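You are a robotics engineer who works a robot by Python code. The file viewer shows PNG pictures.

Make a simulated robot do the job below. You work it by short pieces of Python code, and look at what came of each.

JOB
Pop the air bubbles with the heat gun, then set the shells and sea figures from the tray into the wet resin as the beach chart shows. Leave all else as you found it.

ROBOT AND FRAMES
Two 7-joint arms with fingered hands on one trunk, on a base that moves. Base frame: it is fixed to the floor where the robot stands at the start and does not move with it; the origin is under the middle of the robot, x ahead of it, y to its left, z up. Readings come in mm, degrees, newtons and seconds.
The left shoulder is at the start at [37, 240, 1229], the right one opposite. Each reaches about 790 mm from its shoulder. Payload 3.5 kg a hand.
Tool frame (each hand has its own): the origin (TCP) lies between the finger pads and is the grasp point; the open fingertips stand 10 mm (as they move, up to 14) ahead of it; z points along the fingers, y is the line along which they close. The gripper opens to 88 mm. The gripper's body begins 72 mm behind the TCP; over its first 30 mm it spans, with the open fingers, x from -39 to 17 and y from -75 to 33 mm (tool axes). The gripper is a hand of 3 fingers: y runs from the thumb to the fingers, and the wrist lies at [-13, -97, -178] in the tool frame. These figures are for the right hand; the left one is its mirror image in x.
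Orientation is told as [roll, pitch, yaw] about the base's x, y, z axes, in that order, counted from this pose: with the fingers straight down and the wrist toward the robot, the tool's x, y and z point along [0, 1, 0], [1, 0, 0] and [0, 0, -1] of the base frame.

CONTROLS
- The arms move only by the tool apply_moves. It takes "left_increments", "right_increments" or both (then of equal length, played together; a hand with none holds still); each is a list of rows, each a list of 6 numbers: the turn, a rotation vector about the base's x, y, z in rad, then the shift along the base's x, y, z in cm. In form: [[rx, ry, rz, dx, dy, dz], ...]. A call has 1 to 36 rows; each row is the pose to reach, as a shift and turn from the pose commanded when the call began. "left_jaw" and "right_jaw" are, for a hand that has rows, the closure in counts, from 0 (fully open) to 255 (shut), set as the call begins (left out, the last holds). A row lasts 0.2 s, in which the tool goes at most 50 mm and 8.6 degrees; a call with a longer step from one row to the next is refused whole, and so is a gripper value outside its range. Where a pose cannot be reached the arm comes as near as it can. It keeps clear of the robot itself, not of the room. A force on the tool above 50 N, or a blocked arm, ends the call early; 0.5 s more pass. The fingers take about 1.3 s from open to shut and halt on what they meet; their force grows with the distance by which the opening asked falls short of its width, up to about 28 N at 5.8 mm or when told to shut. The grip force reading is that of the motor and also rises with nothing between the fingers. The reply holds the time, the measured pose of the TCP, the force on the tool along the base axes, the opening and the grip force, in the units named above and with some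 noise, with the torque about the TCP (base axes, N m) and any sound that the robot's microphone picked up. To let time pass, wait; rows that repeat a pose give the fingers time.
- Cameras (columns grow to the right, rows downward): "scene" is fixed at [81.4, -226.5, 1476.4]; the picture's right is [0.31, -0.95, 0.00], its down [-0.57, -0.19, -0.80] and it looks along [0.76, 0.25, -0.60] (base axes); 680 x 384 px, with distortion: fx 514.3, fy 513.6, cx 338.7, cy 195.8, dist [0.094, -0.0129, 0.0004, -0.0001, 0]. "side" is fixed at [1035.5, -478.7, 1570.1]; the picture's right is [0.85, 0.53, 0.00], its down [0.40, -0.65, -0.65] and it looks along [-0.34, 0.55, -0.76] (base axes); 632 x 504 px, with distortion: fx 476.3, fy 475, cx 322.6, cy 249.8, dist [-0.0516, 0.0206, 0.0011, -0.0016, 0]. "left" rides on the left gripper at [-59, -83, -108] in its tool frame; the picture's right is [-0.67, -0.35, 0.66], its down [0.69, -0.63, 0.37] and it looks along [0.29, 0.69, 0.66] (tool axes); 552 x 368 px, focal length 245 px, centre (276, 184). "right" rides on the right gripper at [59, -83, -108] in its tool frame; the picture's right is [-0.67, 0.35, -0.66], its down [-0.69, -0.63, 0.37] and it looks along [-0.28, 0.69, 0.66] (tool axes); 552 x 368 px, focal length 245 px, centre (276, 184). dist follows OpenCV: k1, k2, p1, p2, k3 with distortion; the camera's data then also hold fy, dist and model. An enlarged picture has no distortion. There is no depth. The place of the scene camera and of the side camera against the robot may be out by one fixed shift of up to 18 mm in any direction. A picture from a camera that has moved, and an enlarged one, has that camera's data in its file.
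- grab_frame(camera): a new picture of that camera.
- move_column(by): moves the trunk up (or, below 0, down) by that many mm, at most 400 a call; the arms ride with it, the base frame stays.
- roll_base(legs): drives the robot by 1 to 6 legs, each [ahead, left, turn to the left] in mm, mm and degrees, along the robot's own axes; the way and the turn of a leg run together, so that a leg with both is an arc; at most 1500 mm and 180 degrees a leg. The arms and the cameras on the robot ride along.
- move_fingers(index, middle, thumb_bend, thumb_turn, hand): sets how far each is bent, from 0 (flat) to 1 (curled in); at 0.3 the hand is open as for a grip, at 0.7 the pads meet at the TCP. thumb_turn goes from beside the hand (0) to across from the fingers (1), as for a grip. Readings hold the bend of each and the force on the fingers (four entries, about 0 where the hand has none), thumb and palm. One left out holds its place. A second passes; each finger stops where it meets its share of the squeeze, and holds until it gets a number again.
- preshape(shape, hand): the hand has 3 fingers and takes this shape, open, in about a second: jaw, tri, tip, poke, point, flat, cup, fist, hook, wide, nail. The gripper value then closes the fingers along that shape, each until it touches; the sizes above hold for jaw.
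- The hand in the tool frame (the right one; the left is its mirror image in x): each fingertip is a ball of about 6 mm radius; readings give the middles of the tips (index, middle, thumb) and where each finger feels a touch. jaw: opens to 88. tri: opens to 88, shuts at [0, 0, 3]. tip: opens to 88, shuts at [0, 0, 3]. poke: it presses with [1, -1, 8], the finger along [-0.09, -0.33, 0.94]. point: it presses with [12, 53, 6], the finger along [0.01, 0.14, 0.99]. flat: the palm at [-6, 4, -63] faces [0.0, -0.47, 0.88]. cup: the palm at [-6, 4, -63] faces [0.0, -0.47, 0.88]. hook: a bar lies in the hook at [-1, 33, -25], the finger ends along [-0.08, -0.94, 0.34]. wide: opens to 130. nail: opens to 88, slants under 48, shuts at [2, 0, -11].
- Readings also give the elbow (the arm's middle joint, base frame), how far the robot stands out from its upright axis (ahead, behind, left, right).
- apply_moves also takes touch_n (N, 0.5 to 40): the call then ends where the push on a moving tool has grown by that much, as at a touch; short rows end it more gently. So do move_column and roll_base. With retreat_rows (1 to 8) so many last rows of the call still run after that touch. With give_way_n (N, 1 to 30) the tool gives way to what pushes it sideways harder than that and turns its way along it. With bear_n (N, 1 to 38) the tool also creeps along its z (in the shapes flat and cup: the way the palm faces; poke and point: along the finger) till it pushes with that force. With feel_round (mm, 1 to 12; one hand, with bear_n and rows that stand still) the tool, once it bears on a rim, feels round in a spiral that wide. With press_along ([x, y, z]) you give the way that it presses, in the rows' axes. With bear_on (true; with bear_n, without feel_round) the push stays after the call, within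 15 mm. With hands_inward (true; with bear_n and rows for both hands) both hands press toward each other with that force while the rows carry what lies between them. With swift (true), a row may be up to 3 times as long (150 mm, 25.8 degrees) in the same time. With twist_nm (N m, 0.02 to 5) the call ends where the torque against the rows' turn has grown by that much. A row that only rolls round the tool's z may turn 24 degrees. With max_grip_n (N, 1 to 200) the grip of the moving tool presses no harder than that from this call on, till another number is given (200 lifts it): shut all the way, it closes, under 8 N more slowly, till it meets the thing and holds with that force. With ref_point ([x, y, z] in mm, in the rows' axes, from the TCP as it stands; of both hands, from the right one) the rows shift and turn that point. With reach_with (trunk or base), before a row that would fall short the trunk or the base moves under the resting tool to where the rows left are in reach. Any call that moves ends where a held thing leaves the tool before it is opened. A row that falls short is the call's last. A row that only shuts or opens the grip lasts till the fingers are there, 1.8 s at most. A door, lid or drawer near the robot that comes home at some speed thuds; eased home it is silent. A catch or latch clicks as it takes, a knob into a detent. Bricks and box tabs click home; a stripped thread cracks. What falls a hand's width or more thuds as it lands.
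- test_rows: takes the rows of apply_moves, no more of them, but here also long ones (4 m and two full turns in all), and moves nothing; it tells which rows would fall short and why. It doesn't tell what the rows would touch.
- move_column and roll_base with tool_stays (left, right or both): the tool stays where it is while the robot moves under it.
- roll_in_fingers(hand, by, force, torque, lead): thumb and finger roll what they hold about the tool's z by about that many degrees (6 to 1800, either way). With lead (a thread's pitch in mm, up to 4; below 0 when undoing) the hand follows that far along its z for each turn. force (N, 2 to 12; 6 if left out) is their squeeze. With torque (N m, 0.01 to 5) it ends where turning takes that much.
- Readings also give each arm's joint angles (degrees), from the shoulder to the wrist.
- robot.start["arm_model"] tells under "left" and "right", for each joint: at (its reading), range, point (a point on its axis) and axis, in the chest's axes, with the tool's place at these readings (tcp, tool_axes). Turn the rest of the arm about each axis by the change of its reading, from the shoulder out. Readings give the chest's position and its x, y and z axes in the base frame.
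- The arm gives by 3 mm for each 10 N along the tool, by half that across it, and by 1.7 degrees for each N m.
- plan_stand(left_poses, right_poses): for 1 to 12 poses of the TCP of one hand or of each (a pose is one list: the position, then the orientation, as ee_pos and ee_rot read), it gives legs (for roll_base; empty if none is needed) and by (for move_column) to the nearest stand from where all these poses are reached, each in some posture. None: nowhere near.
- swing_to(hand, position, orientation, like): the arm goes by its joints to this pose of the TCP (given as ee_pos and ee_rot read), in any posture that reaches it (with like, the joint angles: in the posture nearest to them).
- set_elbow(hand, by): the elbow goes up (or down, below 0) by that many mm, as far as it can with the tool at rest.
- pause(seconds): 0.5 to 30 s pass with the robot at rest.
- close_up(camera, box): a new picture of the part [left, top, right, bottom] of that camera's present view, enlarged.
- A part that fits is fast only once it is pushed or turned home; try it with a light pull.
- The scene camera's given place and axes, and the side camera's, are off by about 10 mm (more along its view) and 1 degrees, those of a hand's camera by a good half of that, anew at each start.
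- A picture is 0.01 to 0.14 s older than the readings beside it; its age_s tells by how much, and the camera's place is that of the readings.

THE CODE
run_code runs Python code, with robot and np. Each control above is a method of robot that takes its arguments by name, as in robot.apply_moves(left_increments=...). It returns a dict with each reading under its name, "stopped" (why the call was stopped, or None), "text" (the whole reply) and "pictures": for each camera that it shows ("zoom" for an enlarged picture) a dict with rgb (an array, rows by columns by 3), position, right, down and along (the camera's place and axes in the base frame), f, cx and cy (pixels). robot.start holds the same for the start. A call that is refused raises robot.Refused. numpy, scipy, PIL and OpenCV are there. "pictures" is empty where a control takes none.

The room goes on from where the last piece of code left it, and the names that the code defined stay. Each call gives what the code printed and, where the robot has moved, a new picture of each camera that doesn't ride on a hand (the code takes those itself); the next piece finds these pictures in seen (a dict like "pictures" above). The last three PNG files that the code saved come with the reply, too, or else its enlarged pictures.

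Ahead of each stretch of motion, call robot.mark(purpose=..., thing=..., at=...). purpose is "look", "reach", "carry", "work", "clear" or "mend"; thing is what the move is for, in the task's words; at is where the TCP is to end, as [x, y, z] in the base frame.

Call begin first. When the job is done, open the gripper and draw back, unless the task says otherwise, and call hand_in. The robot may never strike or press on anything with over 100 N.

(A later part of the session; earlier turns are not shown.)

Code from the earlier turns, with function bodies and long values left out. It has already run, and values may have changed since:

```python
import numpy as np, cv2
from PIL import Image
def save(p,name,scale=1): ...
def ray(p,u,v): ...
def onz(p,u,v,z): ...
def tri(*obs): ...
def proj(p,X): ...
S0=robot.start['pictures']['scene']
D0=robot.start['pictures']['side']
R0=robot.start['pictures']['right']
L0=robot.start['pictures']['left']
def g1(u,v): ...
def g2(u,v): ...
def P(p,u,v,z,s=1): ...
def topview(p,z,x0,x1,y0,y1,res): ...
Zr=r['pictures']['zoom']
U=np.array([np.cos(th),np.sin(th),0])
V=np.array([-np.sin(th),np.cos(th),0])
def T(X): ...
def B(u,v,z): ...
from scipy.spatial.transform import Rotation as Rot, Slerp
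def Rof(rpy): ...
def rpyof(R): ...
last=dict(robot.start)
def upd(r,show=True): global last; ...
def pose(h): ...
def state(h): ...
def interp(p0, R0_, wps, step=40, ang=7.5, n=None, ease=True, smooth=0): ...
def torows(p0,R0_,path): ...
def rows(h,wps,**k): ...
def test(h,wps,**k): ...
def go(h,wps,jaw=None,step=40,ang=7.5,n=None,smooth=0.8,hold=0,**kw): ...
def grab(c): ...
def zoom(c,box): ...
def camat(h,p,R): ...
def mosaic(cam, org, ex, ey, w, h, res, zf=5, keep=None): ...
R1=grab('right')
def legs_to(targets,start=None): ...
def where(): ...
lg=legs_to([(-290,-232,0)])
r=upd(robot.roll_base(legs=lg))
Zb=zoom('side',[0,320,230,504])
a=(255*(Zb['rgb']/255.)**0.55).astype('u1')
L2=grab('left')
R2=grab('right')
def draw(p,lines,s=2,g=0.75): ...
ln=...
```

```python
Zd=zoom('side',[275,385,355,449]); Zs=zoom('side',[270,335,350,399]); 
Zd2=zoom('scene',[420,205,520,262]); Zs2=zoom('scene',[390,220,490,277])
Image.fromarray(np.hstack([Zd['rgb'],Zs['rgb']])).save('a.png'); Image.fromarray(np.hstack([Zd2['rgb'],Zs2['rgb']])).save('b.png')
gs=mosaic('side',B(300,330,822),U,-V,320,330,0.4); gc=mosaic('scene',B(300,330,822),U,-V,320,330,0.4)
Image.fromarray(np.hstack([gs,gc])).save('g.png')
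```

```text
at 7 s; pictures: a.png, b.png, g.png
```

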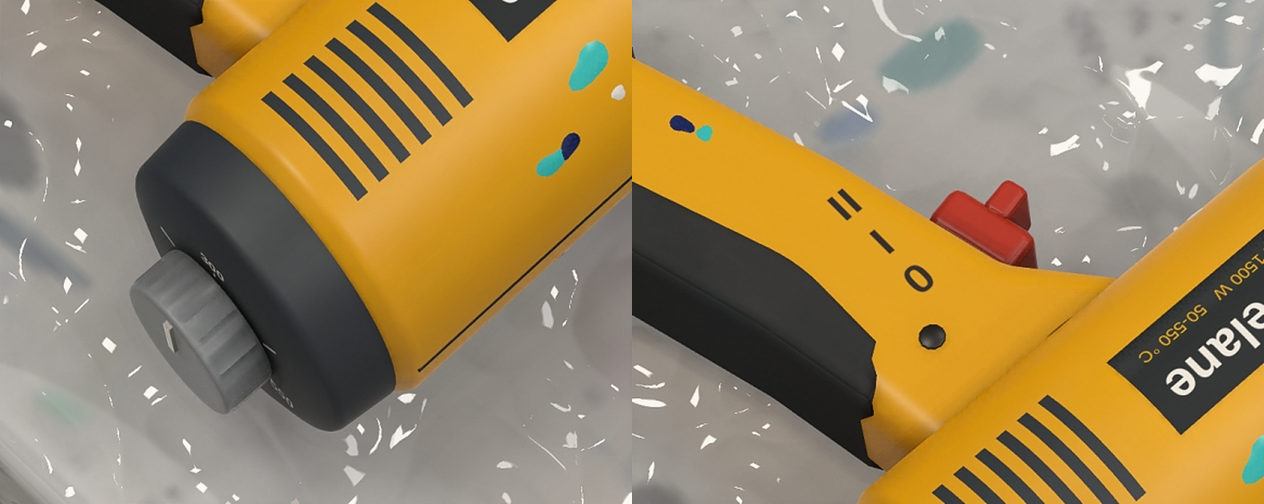

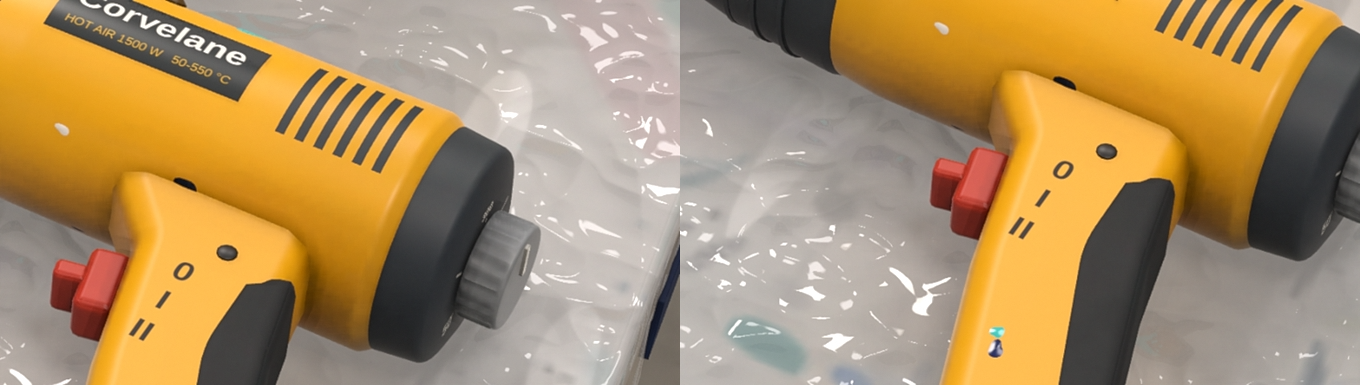

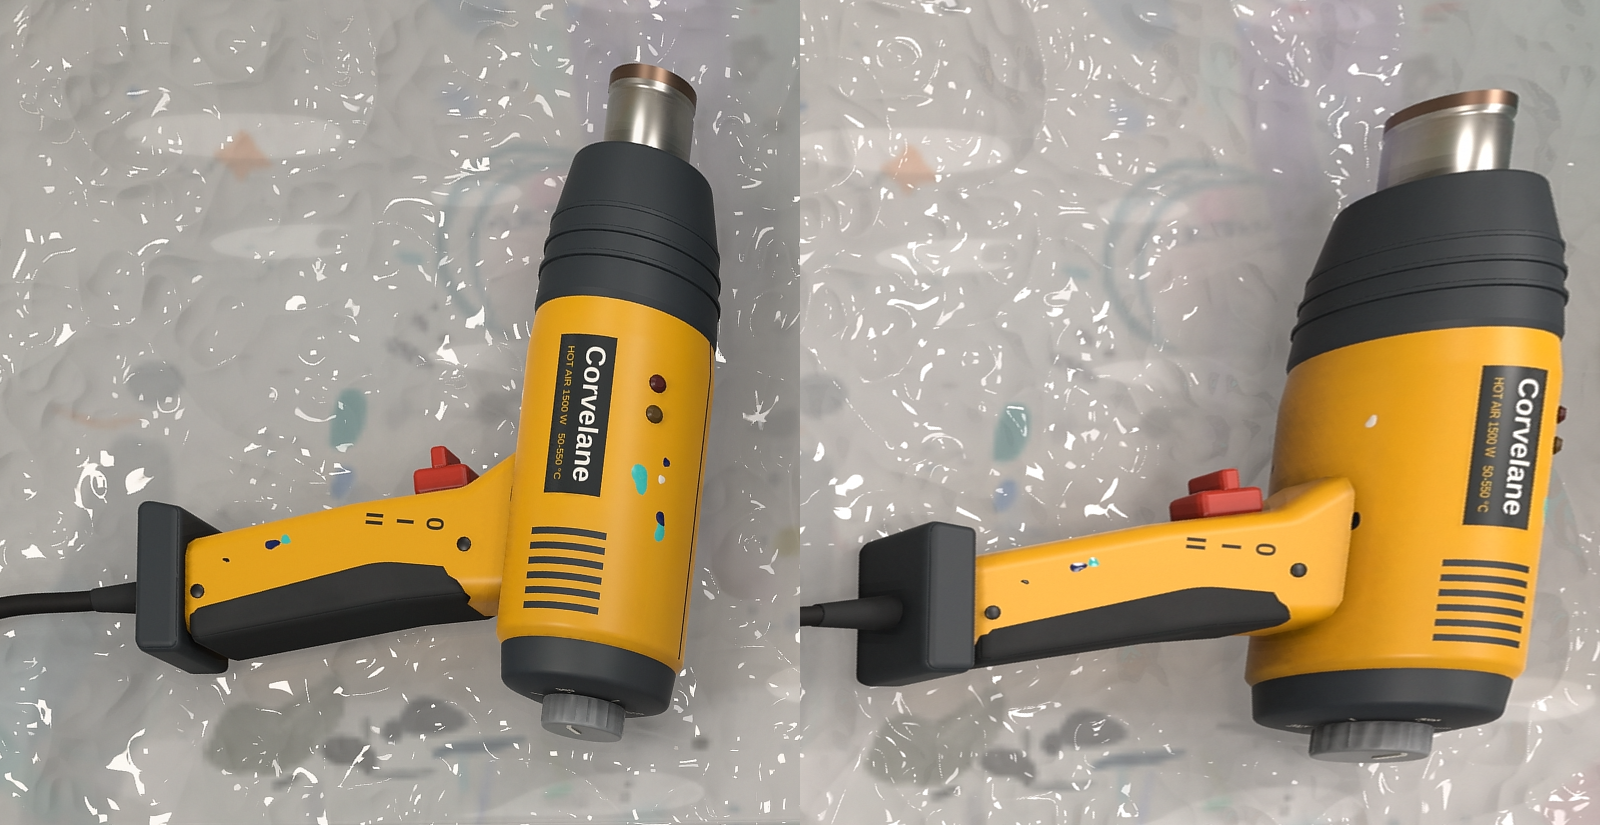

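```python
HD=-9.75
def Rt(yaw,pitch=0,roll=0):
    # orientation with the fingers down, yaw counted from facing the table (+v)
    return Rot.from_euler('z',90+HD+yaw,degrees=True).as_matrix()@Rof((roll,pitch,0))
def pl(p,R): return [float(x) for x in np.r_[p,rpyof(R)]]
def standinfo(r):
    print(r['text'][:300])
    x,y,h=last['robot x, y, heading']
    for a,l,t in (r.get('legs') or []):
        tt=np.radians(t); Vm=np.eye(2) if abs(tt)<1e-6 else np.array([[np.sin(tt),-(1-np.cos(tt))],[1-np.cos(tt),np.sin(tt)]])/tt
        aa=np.radians(h); d=np.array([[np.cos(aa),-np.sin(aa)],[np.sin(aa),np.cos(aa)]])@Vm@[a,l]; x+=d[0]; y+=d[1]; h+=t
    print('   stand',T([x,y,0])[:2],h-HD,r.get('by'))
standinfo(robot.plan_stand(right_poses=[pl(B(1540,380,800),Rt(-20)),pl(B(725,350,905),Rt(30)),pl(B(800,420,905),Rt(30)),pl(B(690,180,905),Rt(30))]))
standinfo(robot.plan_stand(right_poses=[pl(B(1540,380,800),Rt(0)),pl(B(1000,390,905),Rt(0))]))
```

```text
legs: [[1200.0, 75.0, 0.0], [0.0, 0.0, 90.0]]
by: -200.0
   stand [ 909.  -150.7] 90.25 -200.0
legs: [[1200.0, 150.0, 0.0], [0.0, 0.0, 90.0]]
by: -200.0
   stand [908.5 -75.7] 90.25 -200.0
at 7 s; pictures: scene, side
```

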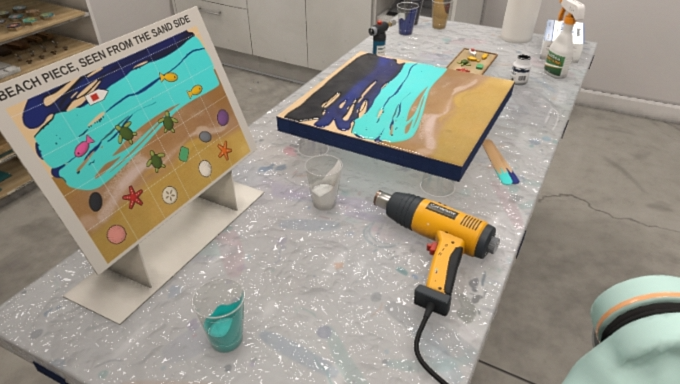

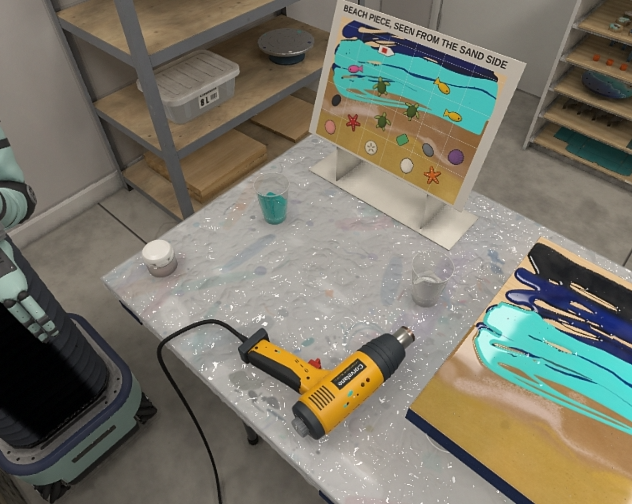

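```python
from scipy.optimize import least_squares
AM=robot.start['arm_model']
def rod(a,t):
    x,y,z=a; Kx=np.array([[0,-z,y],[z,0,-x],[-y,x,0]]); return np.eye(3)+np.sin(t)*Kx+(1-np.cos(t))*Kx@Kx
MD={h:dict(at=np.array(AM[h]['at']),P=np.array(AM[h]['point']),A=np.array(AM[h]['axis'])/np.linalg.norm(AM[h]['axis'],axis=1)[:,None],tcp=np.array(AM[h]['tcp']),R=Rot.from_matrix(np.array(AM[h]['tool_axes']).T).as_matrix(),rng=np.array(AM[h]['range'])) for h in AM}
def fk(h,q,ch):
    m=MD[h]; R=ch[1].copy(); t=ch[0].copy(); Ps=[];As=[]
    for i in range(7):
        Ps.append(R@m['P'][i]+t); As.append(R@m['A'][i])
        Ri=rod(m['A'][i],np.radians(q[i]-m['at'][i])); t=t+R@(m['P'][i]-Ri@m['P'][i]); R=R@Ri
    return R@m['tcp']+t,R@m['R'],np.array(Ps),np.array(As)
def chest(): return np.array(last['chest position'],float),Rot.from_matrix(np.array(last['chest axes']).T).as_matrix()
def chest_at(u,v,hr=90,z=1229.5,tilt=3.6):
    Rz=Rot.from_euler('z',hr+HD,degrees=True).as_matrix(); return B(u,v,z)+Rz@np.array([-11.5,0,0]),Rz@Rot.from_euler('y',tilt,degrees=True).as_matrix()
def ik(h,p,R,ch,q0,it=60,margin=4):
    q=np.array(q0,float); lo=MD[h]['rng'][:,0]+margin; hi=MD[h]['rng'][:,1]-margin
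    for k in range(it):
        t,Rr,Ps,As=fk(h,q,ch); e=np.r_[(p-t)/200,Rot.from_matrix(R@Rr.T).as_rotvec()]
        if np.linalg.norm(e)<2e-3: break
        J=np.vstack([np.cross(As,t-Ps).T/200,As.T]); act=np.ones(7)
        for _ in range(2):
            Jw=J*act; dq=Jw.T@np.linalg.solve(Jw@Jw.T+0.003*np.eye(6),e)
            bad=((q<=lo+1e-6)&(dq<0))|((q>=hi-1e-6)&(dq>0))
            if not bad.any(): break
            act[bad]=0
        dq=np.degrees(dq); dq*=min(1,20/np.abs(dq).max()); q=np.clip(q+dq,lo,hi)
    t,Rr,Ps,As=fk(h,q,ch)
    return q,np.linalg.norm(p-t),np.degrees(Rot.from_matrix(R@Rr.T).magnitude()),Ps
for h in ('left','right'):
    t,R,Ps,As=fk(h,last[h+'_joint angles'],chest()); print(h,t,rpyof(R),last[h+'_ee_pos'],Ps[3],last[h+'_elbow'],np.linalg.norm(Ps[3]-Ps[1]),np.linalg.norm(Ps[5]-Ps[3]), R.T@(Ps[5]-t))
qL=np.array(last['left_joint angles']); qR=np.array(robot.start['right_joint angles'])
# gun axes as it lies (table frame heading 83.5)
def dirv(a): return np.cos(np.radians(a))*U+np.sin(np.radians(a))*V
Z=np.array([0,0,1.])
def gunR(nz,hd):
    # tool orientation for nozzle direction nz and handle direction hd (left hand, thumb on the handle's side)
    y=-hd+nz*(hd@nz); y/=np.linalg.norm(y); x=nz/np.linalg.norm(nz); return np.stack([x,y,np.cross(x,y)],1)
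Rg=gunR(dirv(83.5),dirv(173.5)); print(Rg[:,2],rpyof(Rg))
for su in (850,920,1000):
    ch=chest_at(su,-240)
    q,e,a,Ps=ik('left',B(548,175,805),Rg,ch,qL); print(su,'grasp',q,round(e),round(a),T(Ps[3]))
    for (cu,cv) in [(670,160),(1090,160),(670,580),(1090,580),(880,370)]:
        for tilt,yaw in [(20,0),(20,30)]:
            nz=-Z*np.cos(np.radians(tilt))+V*np.sin(np.radians(tilt)); hd=dirv(-90+yaw)
            R=gunR(nz,hd); p=B(cu,cv,897)-nz*(100+120)
            q,e,a,Ps=ik('left',p,R,ch,qL); print('   ',cu,cv,tilt,yaw,q,round(e),round(a),T(Ps[3]))
```

```text
left [ 466.7 -382.2  977.5] [ 0.1  0.  -9.7] [467.1, -382.4, 974.5] [ 193.1 -245.2  959.6] [188.7, -243.2, 957.7] 302.5711685179288 287.36961536055827 [  12.7  -96.9 -177.8]
right [ 314.1 -795.7 1056.6] [  0.2  -0.2 -88.8] [315.5, -798.0, 1054.4] [ 181.7 -593.6  993.3] [180.9, -593.7, 992.2] 302.5514086385295 287.34418726821457 [ -12.6  -96.9 -177.8]
[ 0.  0. -1.] [  0.    0.  -16.4]
850 grasp [  21.4   33.    -5.2   75.7  109.  -115.2  -53.5] 0 0 [455.7 -88.4 996.2]
    670 160 20 0 [   1.   -11.1   33.6  131.3  126.  -105.2   49.6] 0 0 [ 650.7 -203.4  928.6]
    670 160 20 30 [-27.6   6.1   0.2 140.  107.8 -27.4   5.1] 2 1 [ 583.  -351.9  957.9]
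    1090 160 20 0 [  5.  -18.3 -46.9 104.1  27.1 -22.1  48.6] 0 0 [ 723.8 -189.4  949.3]
    1090 160 20 30 [  7.8 -19.  -64.4  94.2 -82.3 -46.8 168. ] 3 2 [ 732.2 -184.8  953.3]
    670 580 20 0 [ 69.   12.   58.9  26.   90.2 -84.   -0.4] 53 4 [ 586.1   86.1 1130.5]
    670 580 20 30 [ 59.2   7.   34.   32.6 122.8 -45.5 -28.9] 0 0 [ 607.2   63.7 1082.4]
    1090 580 20 0 [ 79.5 -19.   30.9  26.2 103.1 -25.8 -34.9] 126 12 [ 764.5   53.7 1157.6]
    1090 580 20 30 [ 74.  -19.   38.8  26.  -13.4  23.3  50. ] 172 14 [ 753.6   49.7 1131.2]
    880 370 20 0 [ 30.2 -17.   11.7  90.   87.4 -65.2  19.9] 0 0 [705.6 -67.7 977.9]
    880 370 20 30 [ 16.9 -11.7 -15.6  97.5  28.3  -5.8  50.1] 0 0 [ 682.9 -123.4  947.9]
920 grasp [  23.1   36.4    0.6   65.5  112.4 -121.2  -60.7] 0 0 [ 509.5  -81.7 1011.2]
    670 160 20 0 [   4.4   -1.4   43.5  123.7  137.8 -109.6   53.1] 0 0 [ 666.6 -188.2  926.6]
    670 160 20 30 [-21.7  -4.2  23.1 137.  115.1 -53.1  21.5] 0 0 [ 693.  -319.9  943.9]
    1090 160 20 0 [ -2.9 -14.6 -40.4 116.2  47.7 -33.4  34.4] 0 0 [ 772.3 -223.4  940.6]
    1090 160 20 30 [-15.1 -19.  -56.2 107.1  60.   19.  -19.5] 0 0 [ 800.5 -280.1  958.9]
    670 580 20 0 [ 68.1  17.2  66.2  26.   86.6 -91.3   3.6] 62 6 [ 626.    82.5 1132.5]
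    670 580 20 30 [ 63.3  16.1  42.5  19.6 122.  -55.8 -27.9] 0 0 [ 633.    75.7 1113.2]
    1090 580 20 0 [ 85.8 -12.8  39.3   6.5 117.8 -42.  -44.5] 119 6 [ 812.4   74.8 1190.7]
    1090 580 20 30 [ 68.7 -10.5  -3.7  26.   21.2  26.7  50.9] 86 6 [ 796.2   56.  1115.1]
    880 370 20 0 [ 30.6 -13.4  20.5  92.7  94.2 -76.7  24.9] 0 0 [753.9 -61.6 973.9]
    880 370 20 30 [ 14.8  -3.6 -11.  103.7  51.3 -10.8  37.9] 0 0 [ 707.6 -128.   938.3]
1000 grasp [  29.7   40.1    6.7   46.   111.1 -126.7  -73. ] 0 0 [ 576.9  -54.3 1040.3]
    670 160 20 0 [   6.2   10.4   50.5  111.4  149.1 -114.3   54. ] 0 0 [ 683.1 -179.   936.7]
    670 160 20 30 [-12.8  -0.9  41.5 128.3 126.1 -67.5  30.2] 0 0 [ 744.9 -280.7  932.8]
    1090 160 20 0 [-11.6 -16.2 -28.3 126.7  67.9 -52.3  26.4] 0 0 [ 855.5 -259.8  945.1]
    1090 160 20 30 [-26.  -15.7 -48.2 121.4  -3.8   0.9  54.8] 0 0 [ 866.1 -327.5  967.6]
    670 580 20 0 [ 66.8  23.1  73.   26.   83.  -97.8   7.6] 79 9 [ 673.2   74.7 1134.5]
    670 580 20 30 [ 67.2  26.6  56.6   6.  114.1 -64.9 -27.2] 23 1 [ 662.2   75.9 1148.8]
    1090 580 20 0 [ 73.1  -9.6  29.2  26.  106.4 -47.7 -20.8] 85 4 [ 862.7   70.3 1134.2]
    1090 580 20 30 [ 73.5   2.9 -50.9  26.   65.1  36.3  52.2] 50 3 [ 835.    79.3 1134.3]
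    880 370 20 0 [ 32.3  -7.5  30.2  92.  103.3 -88.3  30.1] 0 0 [800.6 -48.3 974. ]
    880 370 20 30 [ 12.8  -1.8   1.5 106.8  78.5 -24.   22. ] 0 0 [ 770.8 -136.4  935. ]
at 7 s; pictures: none, as the robot has not moved
```

```python
lg=legs_to([(410,-238,0),(720,-345,45),(980,-245,90)]); print(lg)
robot.mark(purpose='reach',thing='heat gun (drive round to the sand side of the table)',at=[float(x) for x in B(885,212,974)])
r=upd(robot.roll_base(legs=lg)); print(r['text']); where()
```

```text
[[700.49322921192, -7.717075122764035, -0.25], [251.4897230313071, -223.61834910371076, 45.0], [196.54572960296548, -207.56890154445065, 45.0]]
t 15.9 stopped None
t: 15.9
left_ee_pos: [1235.7, -164.7, 974.7]
left_ee_rot: [0.1, 0.3, 80.3]
left_wrist_force: [0.3, -0.3, 0.0]
left_torque: [0.05, 0.01, 0.02]
left_width: 87.7
left_grasp_force: 0.1
left_shape: jaw
left_bend: [0.3, 0.3, 0.3, 0.97]
left_finger forces: [0.1, 0.0, 0.0, 0.0, 0.0, 0.0]
left_fingertips: [[-4.9, 49.1, 2.0], [9.2, 49.8, 3.0], [0.2, -49.5, 0.9]]
left_joint angles: [25.2, -6.9, -13.1, 117.3, 32.8, -129.8, 61.0]
left_elbow: [1094.8, -440.5, 959.6]
right_ee_pos: [1647.8, -315.8, 1053.6]
right_ee_rot: [0.0, -0.2, 1.2]
right_wrist_force: [0.1, 0.6, -0.1]
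right_torque: [-0.02, 0.01, -0.03]
right_width: 87.7
right_grasp_force: 0.0
right_shape: jaw
right_bend: [0.3, 0.3, 0.3, 0.97]
right_finger forces: [0.1, 0.0, 0.0, 0.1, 0.0, 0.1]
right_fingertips: [[5.0, 48.8, 1.9], [-8.9, 50.1, 2.9], [0.5, -49.9, 1.2]]
right_joint angles: [37.6, -13.1, 20.6, 129.8, 7.1, -165.1, 96.0]
right_elbow: [1444.8, -451.2, 990.8]
trunk travel left (down, up): [-305.0, 150.0]
robot x, y, heading: [1254.3, -630.1, 80.5]
stands out: [522.0, 259.0, 305.0, 403.0]
chest position: [1251.8, -637.9, 1228.6]
chest axes: [[0.168, 0.9837, -0.0636], [-0.9857, 0.1684, 0.0006], [0.0113, 0.0625, 0.998]]
robot uv [ 981.9 -247.9] heading rel 90.25 stands [522.0, 259.0, 305.0, 403.0]
at 16 s; pictures: scene, side
```

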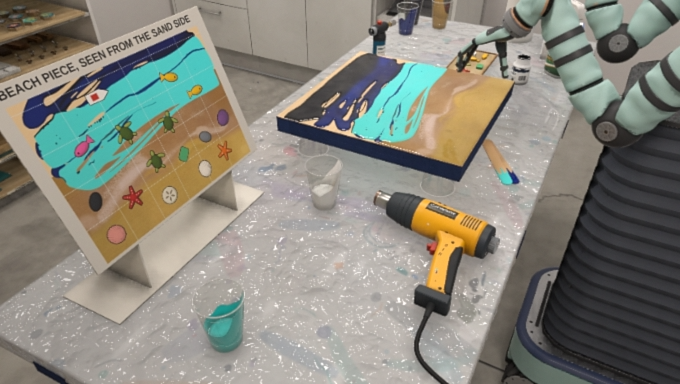

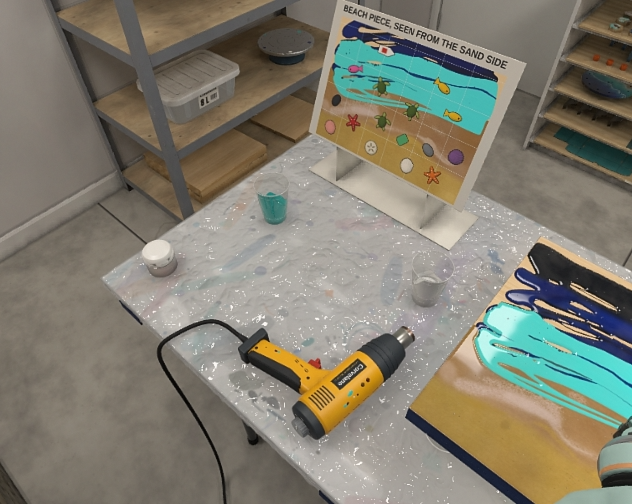

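```python
L3=grab('left'); R3=grab('right')
save(L3,'l.png',2.4); save(R3,'r.png',2.4)
Zk=zoom('scene',[380,60,680,384]); a=(255*(Zk['rgb']/255.)**0.6).astype('u1'); Image.fromarray(a).resize((1360,770),Image.LANCZOS).save('b.png')
```

```text
at 16 s; pictures: l.png, r.png, b.png
```

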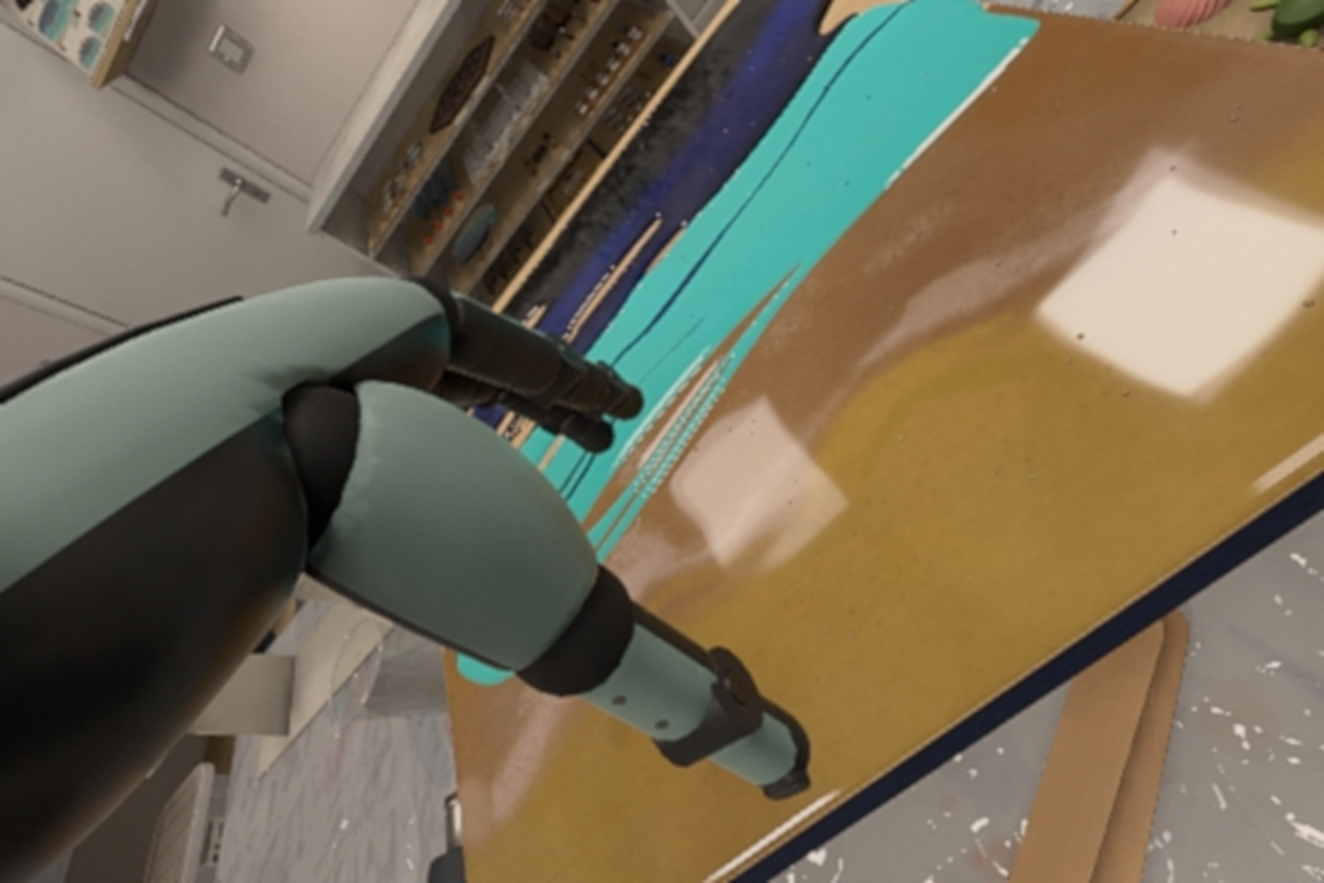

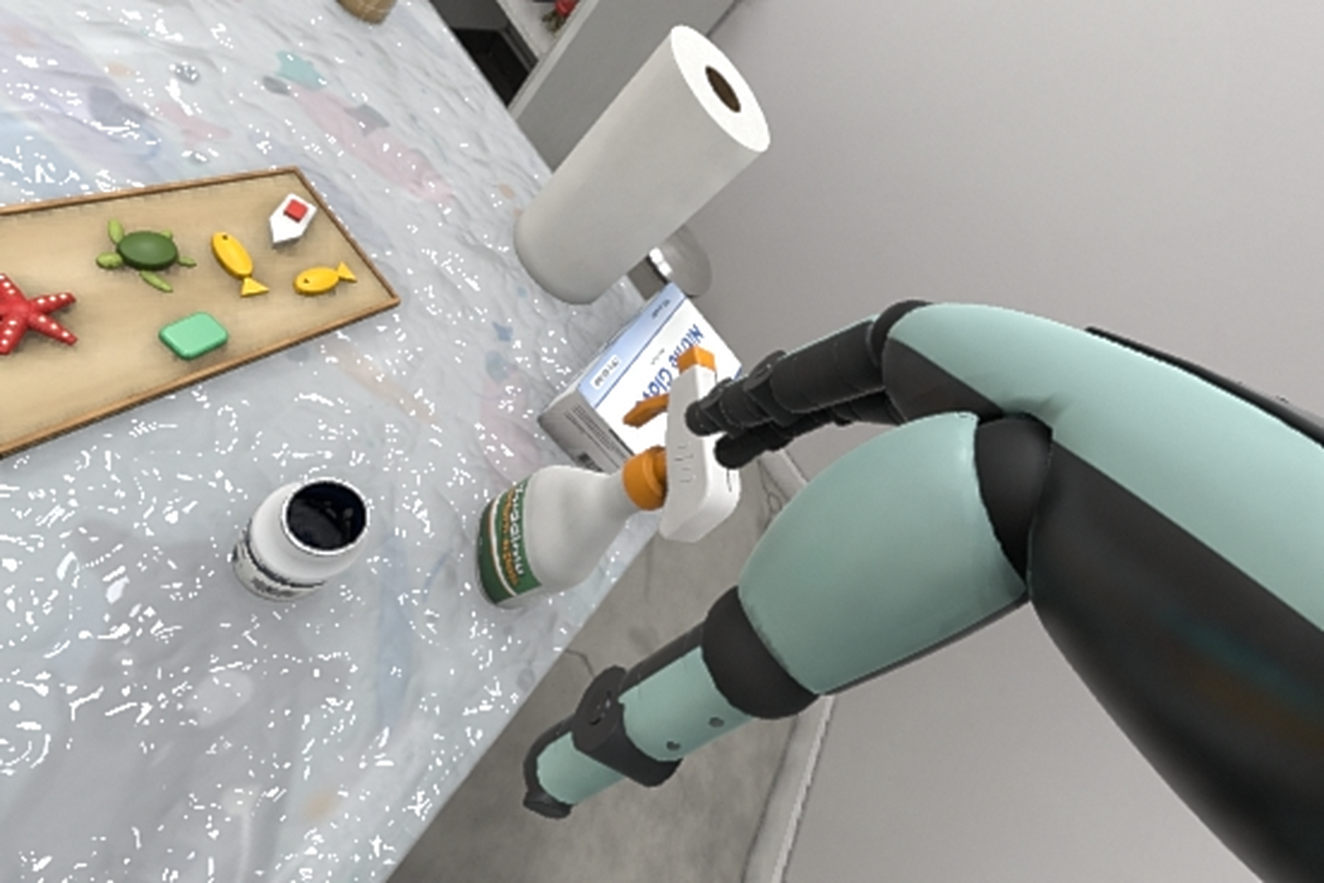

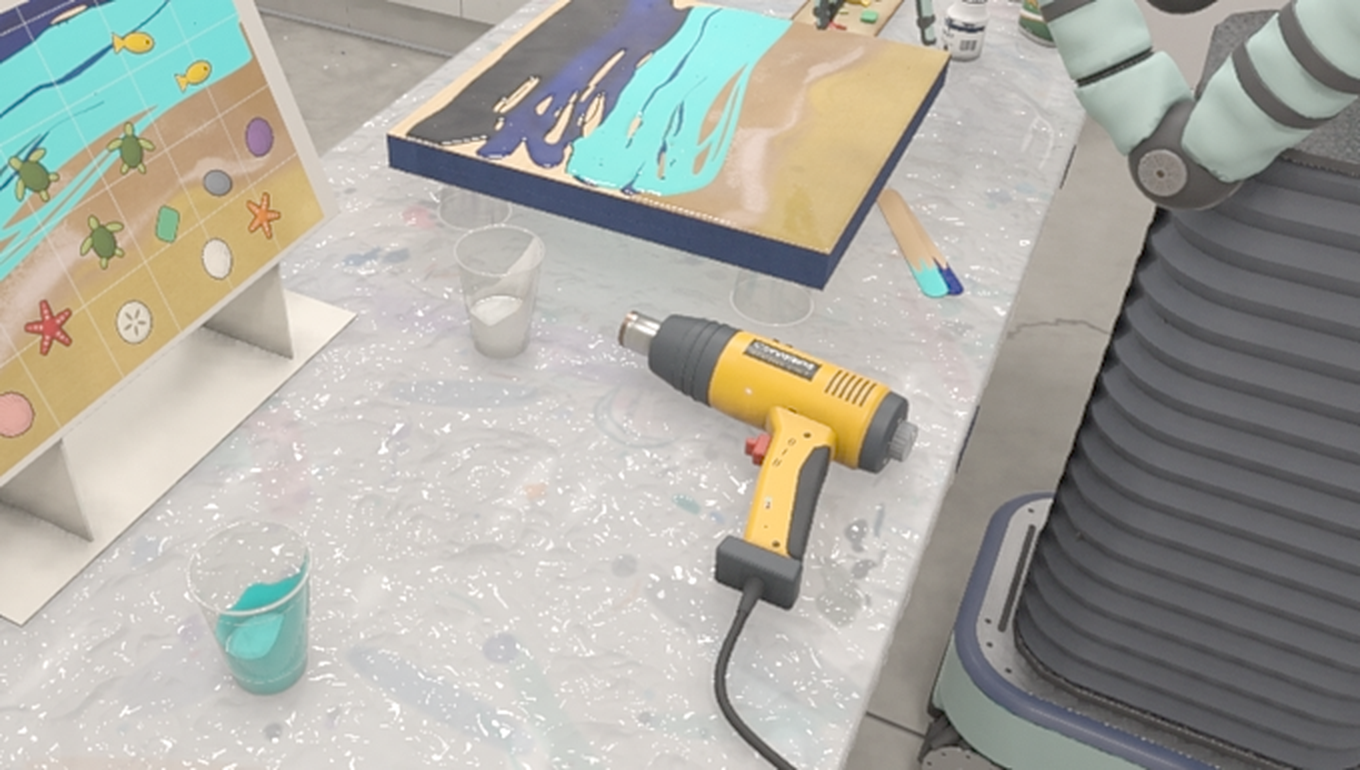

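```python
p,R=pose('left')
hs=mosaic('scene',p+R@np.array([0,100,-200]),-R[:,1],R[:,2],240,240,0.3)
for k in range(0,241,20):
    cv2.line(hs,(int(k/.3),0),(int(k/.3),799),(255,255,0) if k!=100 else (255,0,0),1); cv2.line(hs,(0,int(k/.3)),(799,int(k/.3)),(255,255,0) if k!=200 else (255,0,0),1)
for t in last['left_fingertips']: cv2.circle(hs,(int((100-t[1])/.3),int((200+t[2])/.3)),20,(255,0,255),1)
Image.fromarray(hs).save('h.png')
for h,pic in (('left',L3),('right',R3)):
    p,R=pose(h); tp=[p+R@np.array(t) for t in last[h+'_fingertips']]
    z=zoom(h,[200,130,380,350]); a=cv2.resize(z['rgb'],None,fx=2,fy=2,interpolation=cv2.INTER_CUBIC); a=(255*(a/255.)**0.5).astype('u1')
    for X,q in zip(tp,proj(z,tp)):
        cv2.circle(a,(int(q[0]*2+.5),int(q[1]*2+.5)),int(2*z['f']*6/((X-z['position'])@z['along'])),(255,0,0),1)
    Image.fromarray(a).save(h+'.png'); globals()['Ztip_'+h]=z; globals()['tip_'+h]=(p,R,np.array(last[h+'_fingertips']))
    print(h,proj(z,tp)*2)
```

```text
left [[460.  146.1]
 [421.  189.8]
 [655.5 606.4]]
right [[551.6 146. ]
 [590.8 187.5]
 [349.8 606.1]]
at 16 s; pictures: h.png, left.png, right.png
```

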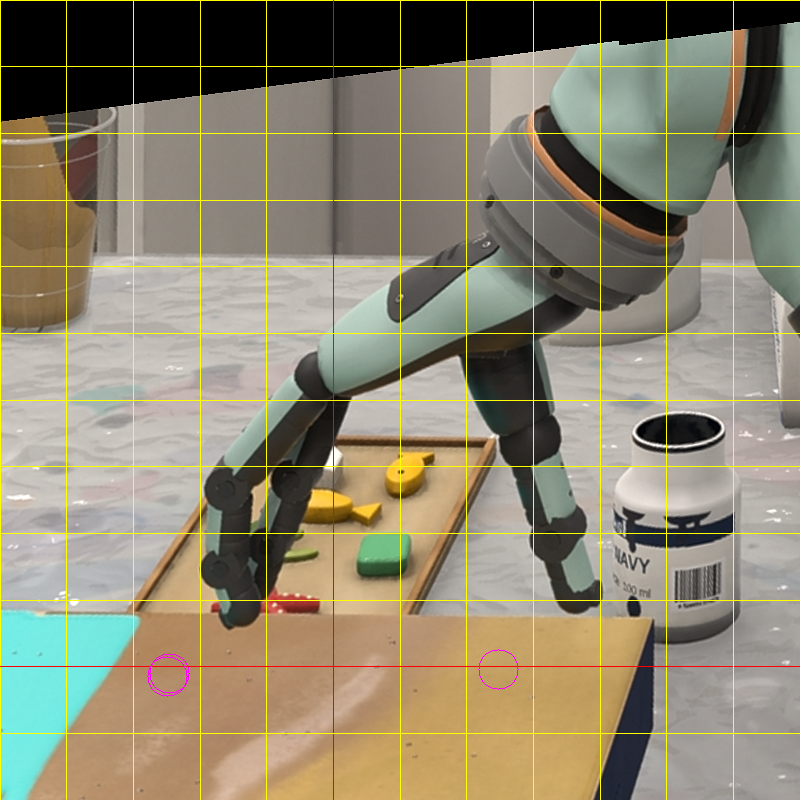

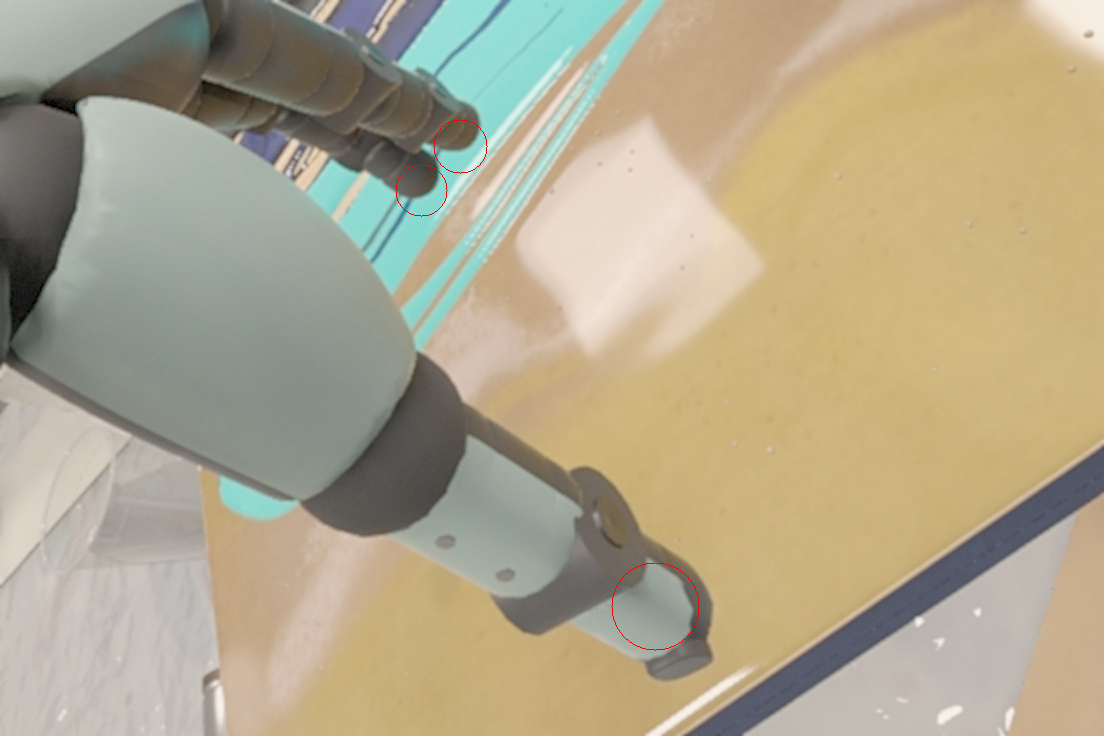

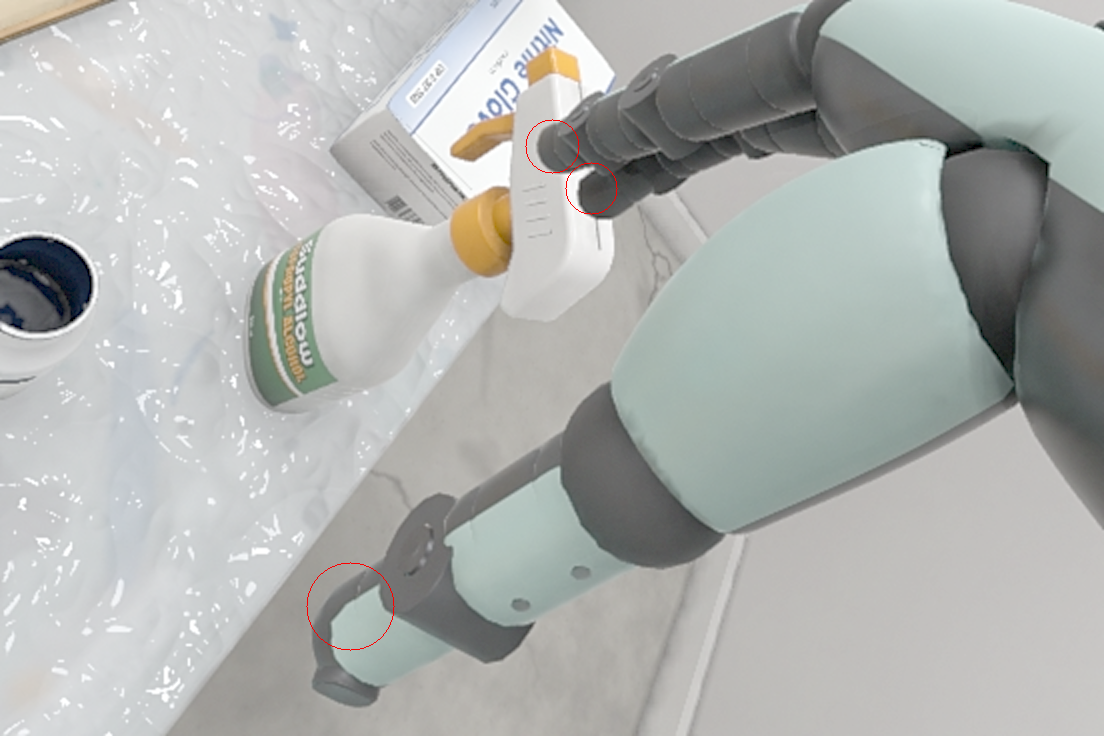

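```python
def crop(p,box,s,g=0.7):
    l,t,r,b=box; a=cv2.resize(p['rgb'][t:b,l:r],None,fx=s,fy=s,interpolation=cv2.INTER_CUBIC); a=(255*(a/255.)**g).astype('u1')
    q=dict(p); q['rgb']=a; q['f']=p['f']*s; q['cx']=(p['cx']-l+.5)*s-.5; q['cy']=(p['cy']-t+.5)*s-.5
    if 'fy' in p: q['fy']=p['fy']*s
    return q
cR0=crop(R0,(160,0,400,130),5); cL0=crop(L0,(170,0,480,130),4)
Image.fromarray(np.vstack([np.pad(cR0['rgb'],((0,0),(0,40),(0,0))),cL0['rgb']])).save('a.png')
cS=crop(S0,(160,220,260,330),6); cD=crop(D0,(190,100,280,170),6); cD2=crop(D0,(50,250,130,320),6)
a=np.zeros((860,1160,3),'u1'); a[:660,:600]=cS['rgb']; a[:420,620:1160]=cD['rgb']; a[440:860,620:1100]=cD2['rgb']
for c,(ox,oy),h in ((cS,(0,0),'left'),(cD,(620,0),'left'),(cD2,(620,440),'right')):
    p=np.array(robot.start[h+'_ee_pos']); R=Rof(robot.start[h+'_ee_rot'])
    for q in proj(c,[p+R@np.array(t) for t in robot.start[h+'_fingertips']]): cv2.circle(a,(int(q[0]+ox),int(q[1]+oy)),22,(255,0,0),1)
Image.fromarray(a).save('b.png')
canL=topview(dict(L3,position=L3['position']),880,900,1700,-400,300,0.8)
def rect(p,org,ex,ey,w,h,res):
    xs=np.arange(0,w,res); ys=np.arange(0,h,res); X,Y=np.meshgrid(xs,ys)
    pts=org+X.reshape(-1,1)*ex+Y.reshape(-1,1)*ey; uv=proj(p,pts); d=pts-p['position']
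    uv[(d@p['along'])/np.linalg.norm(d,axis=1)<0.45]=-1
    return cv2.remap(p['rgb'],uv[:,0].reshape(X.shape).astype('f4'),uv[:,1].reshape(X.shape).astype('f4'),cv2.INTER_CUBIC)
tilesL=[]
canL=mosaic('left',B(630,615,878),U,-V,500,500,0.5,zf=3,keep=tilesL); Image.fromarray(canL).save('c.png')
```

```text
at 16 s; pictures: a.png, b.png, c.png
```

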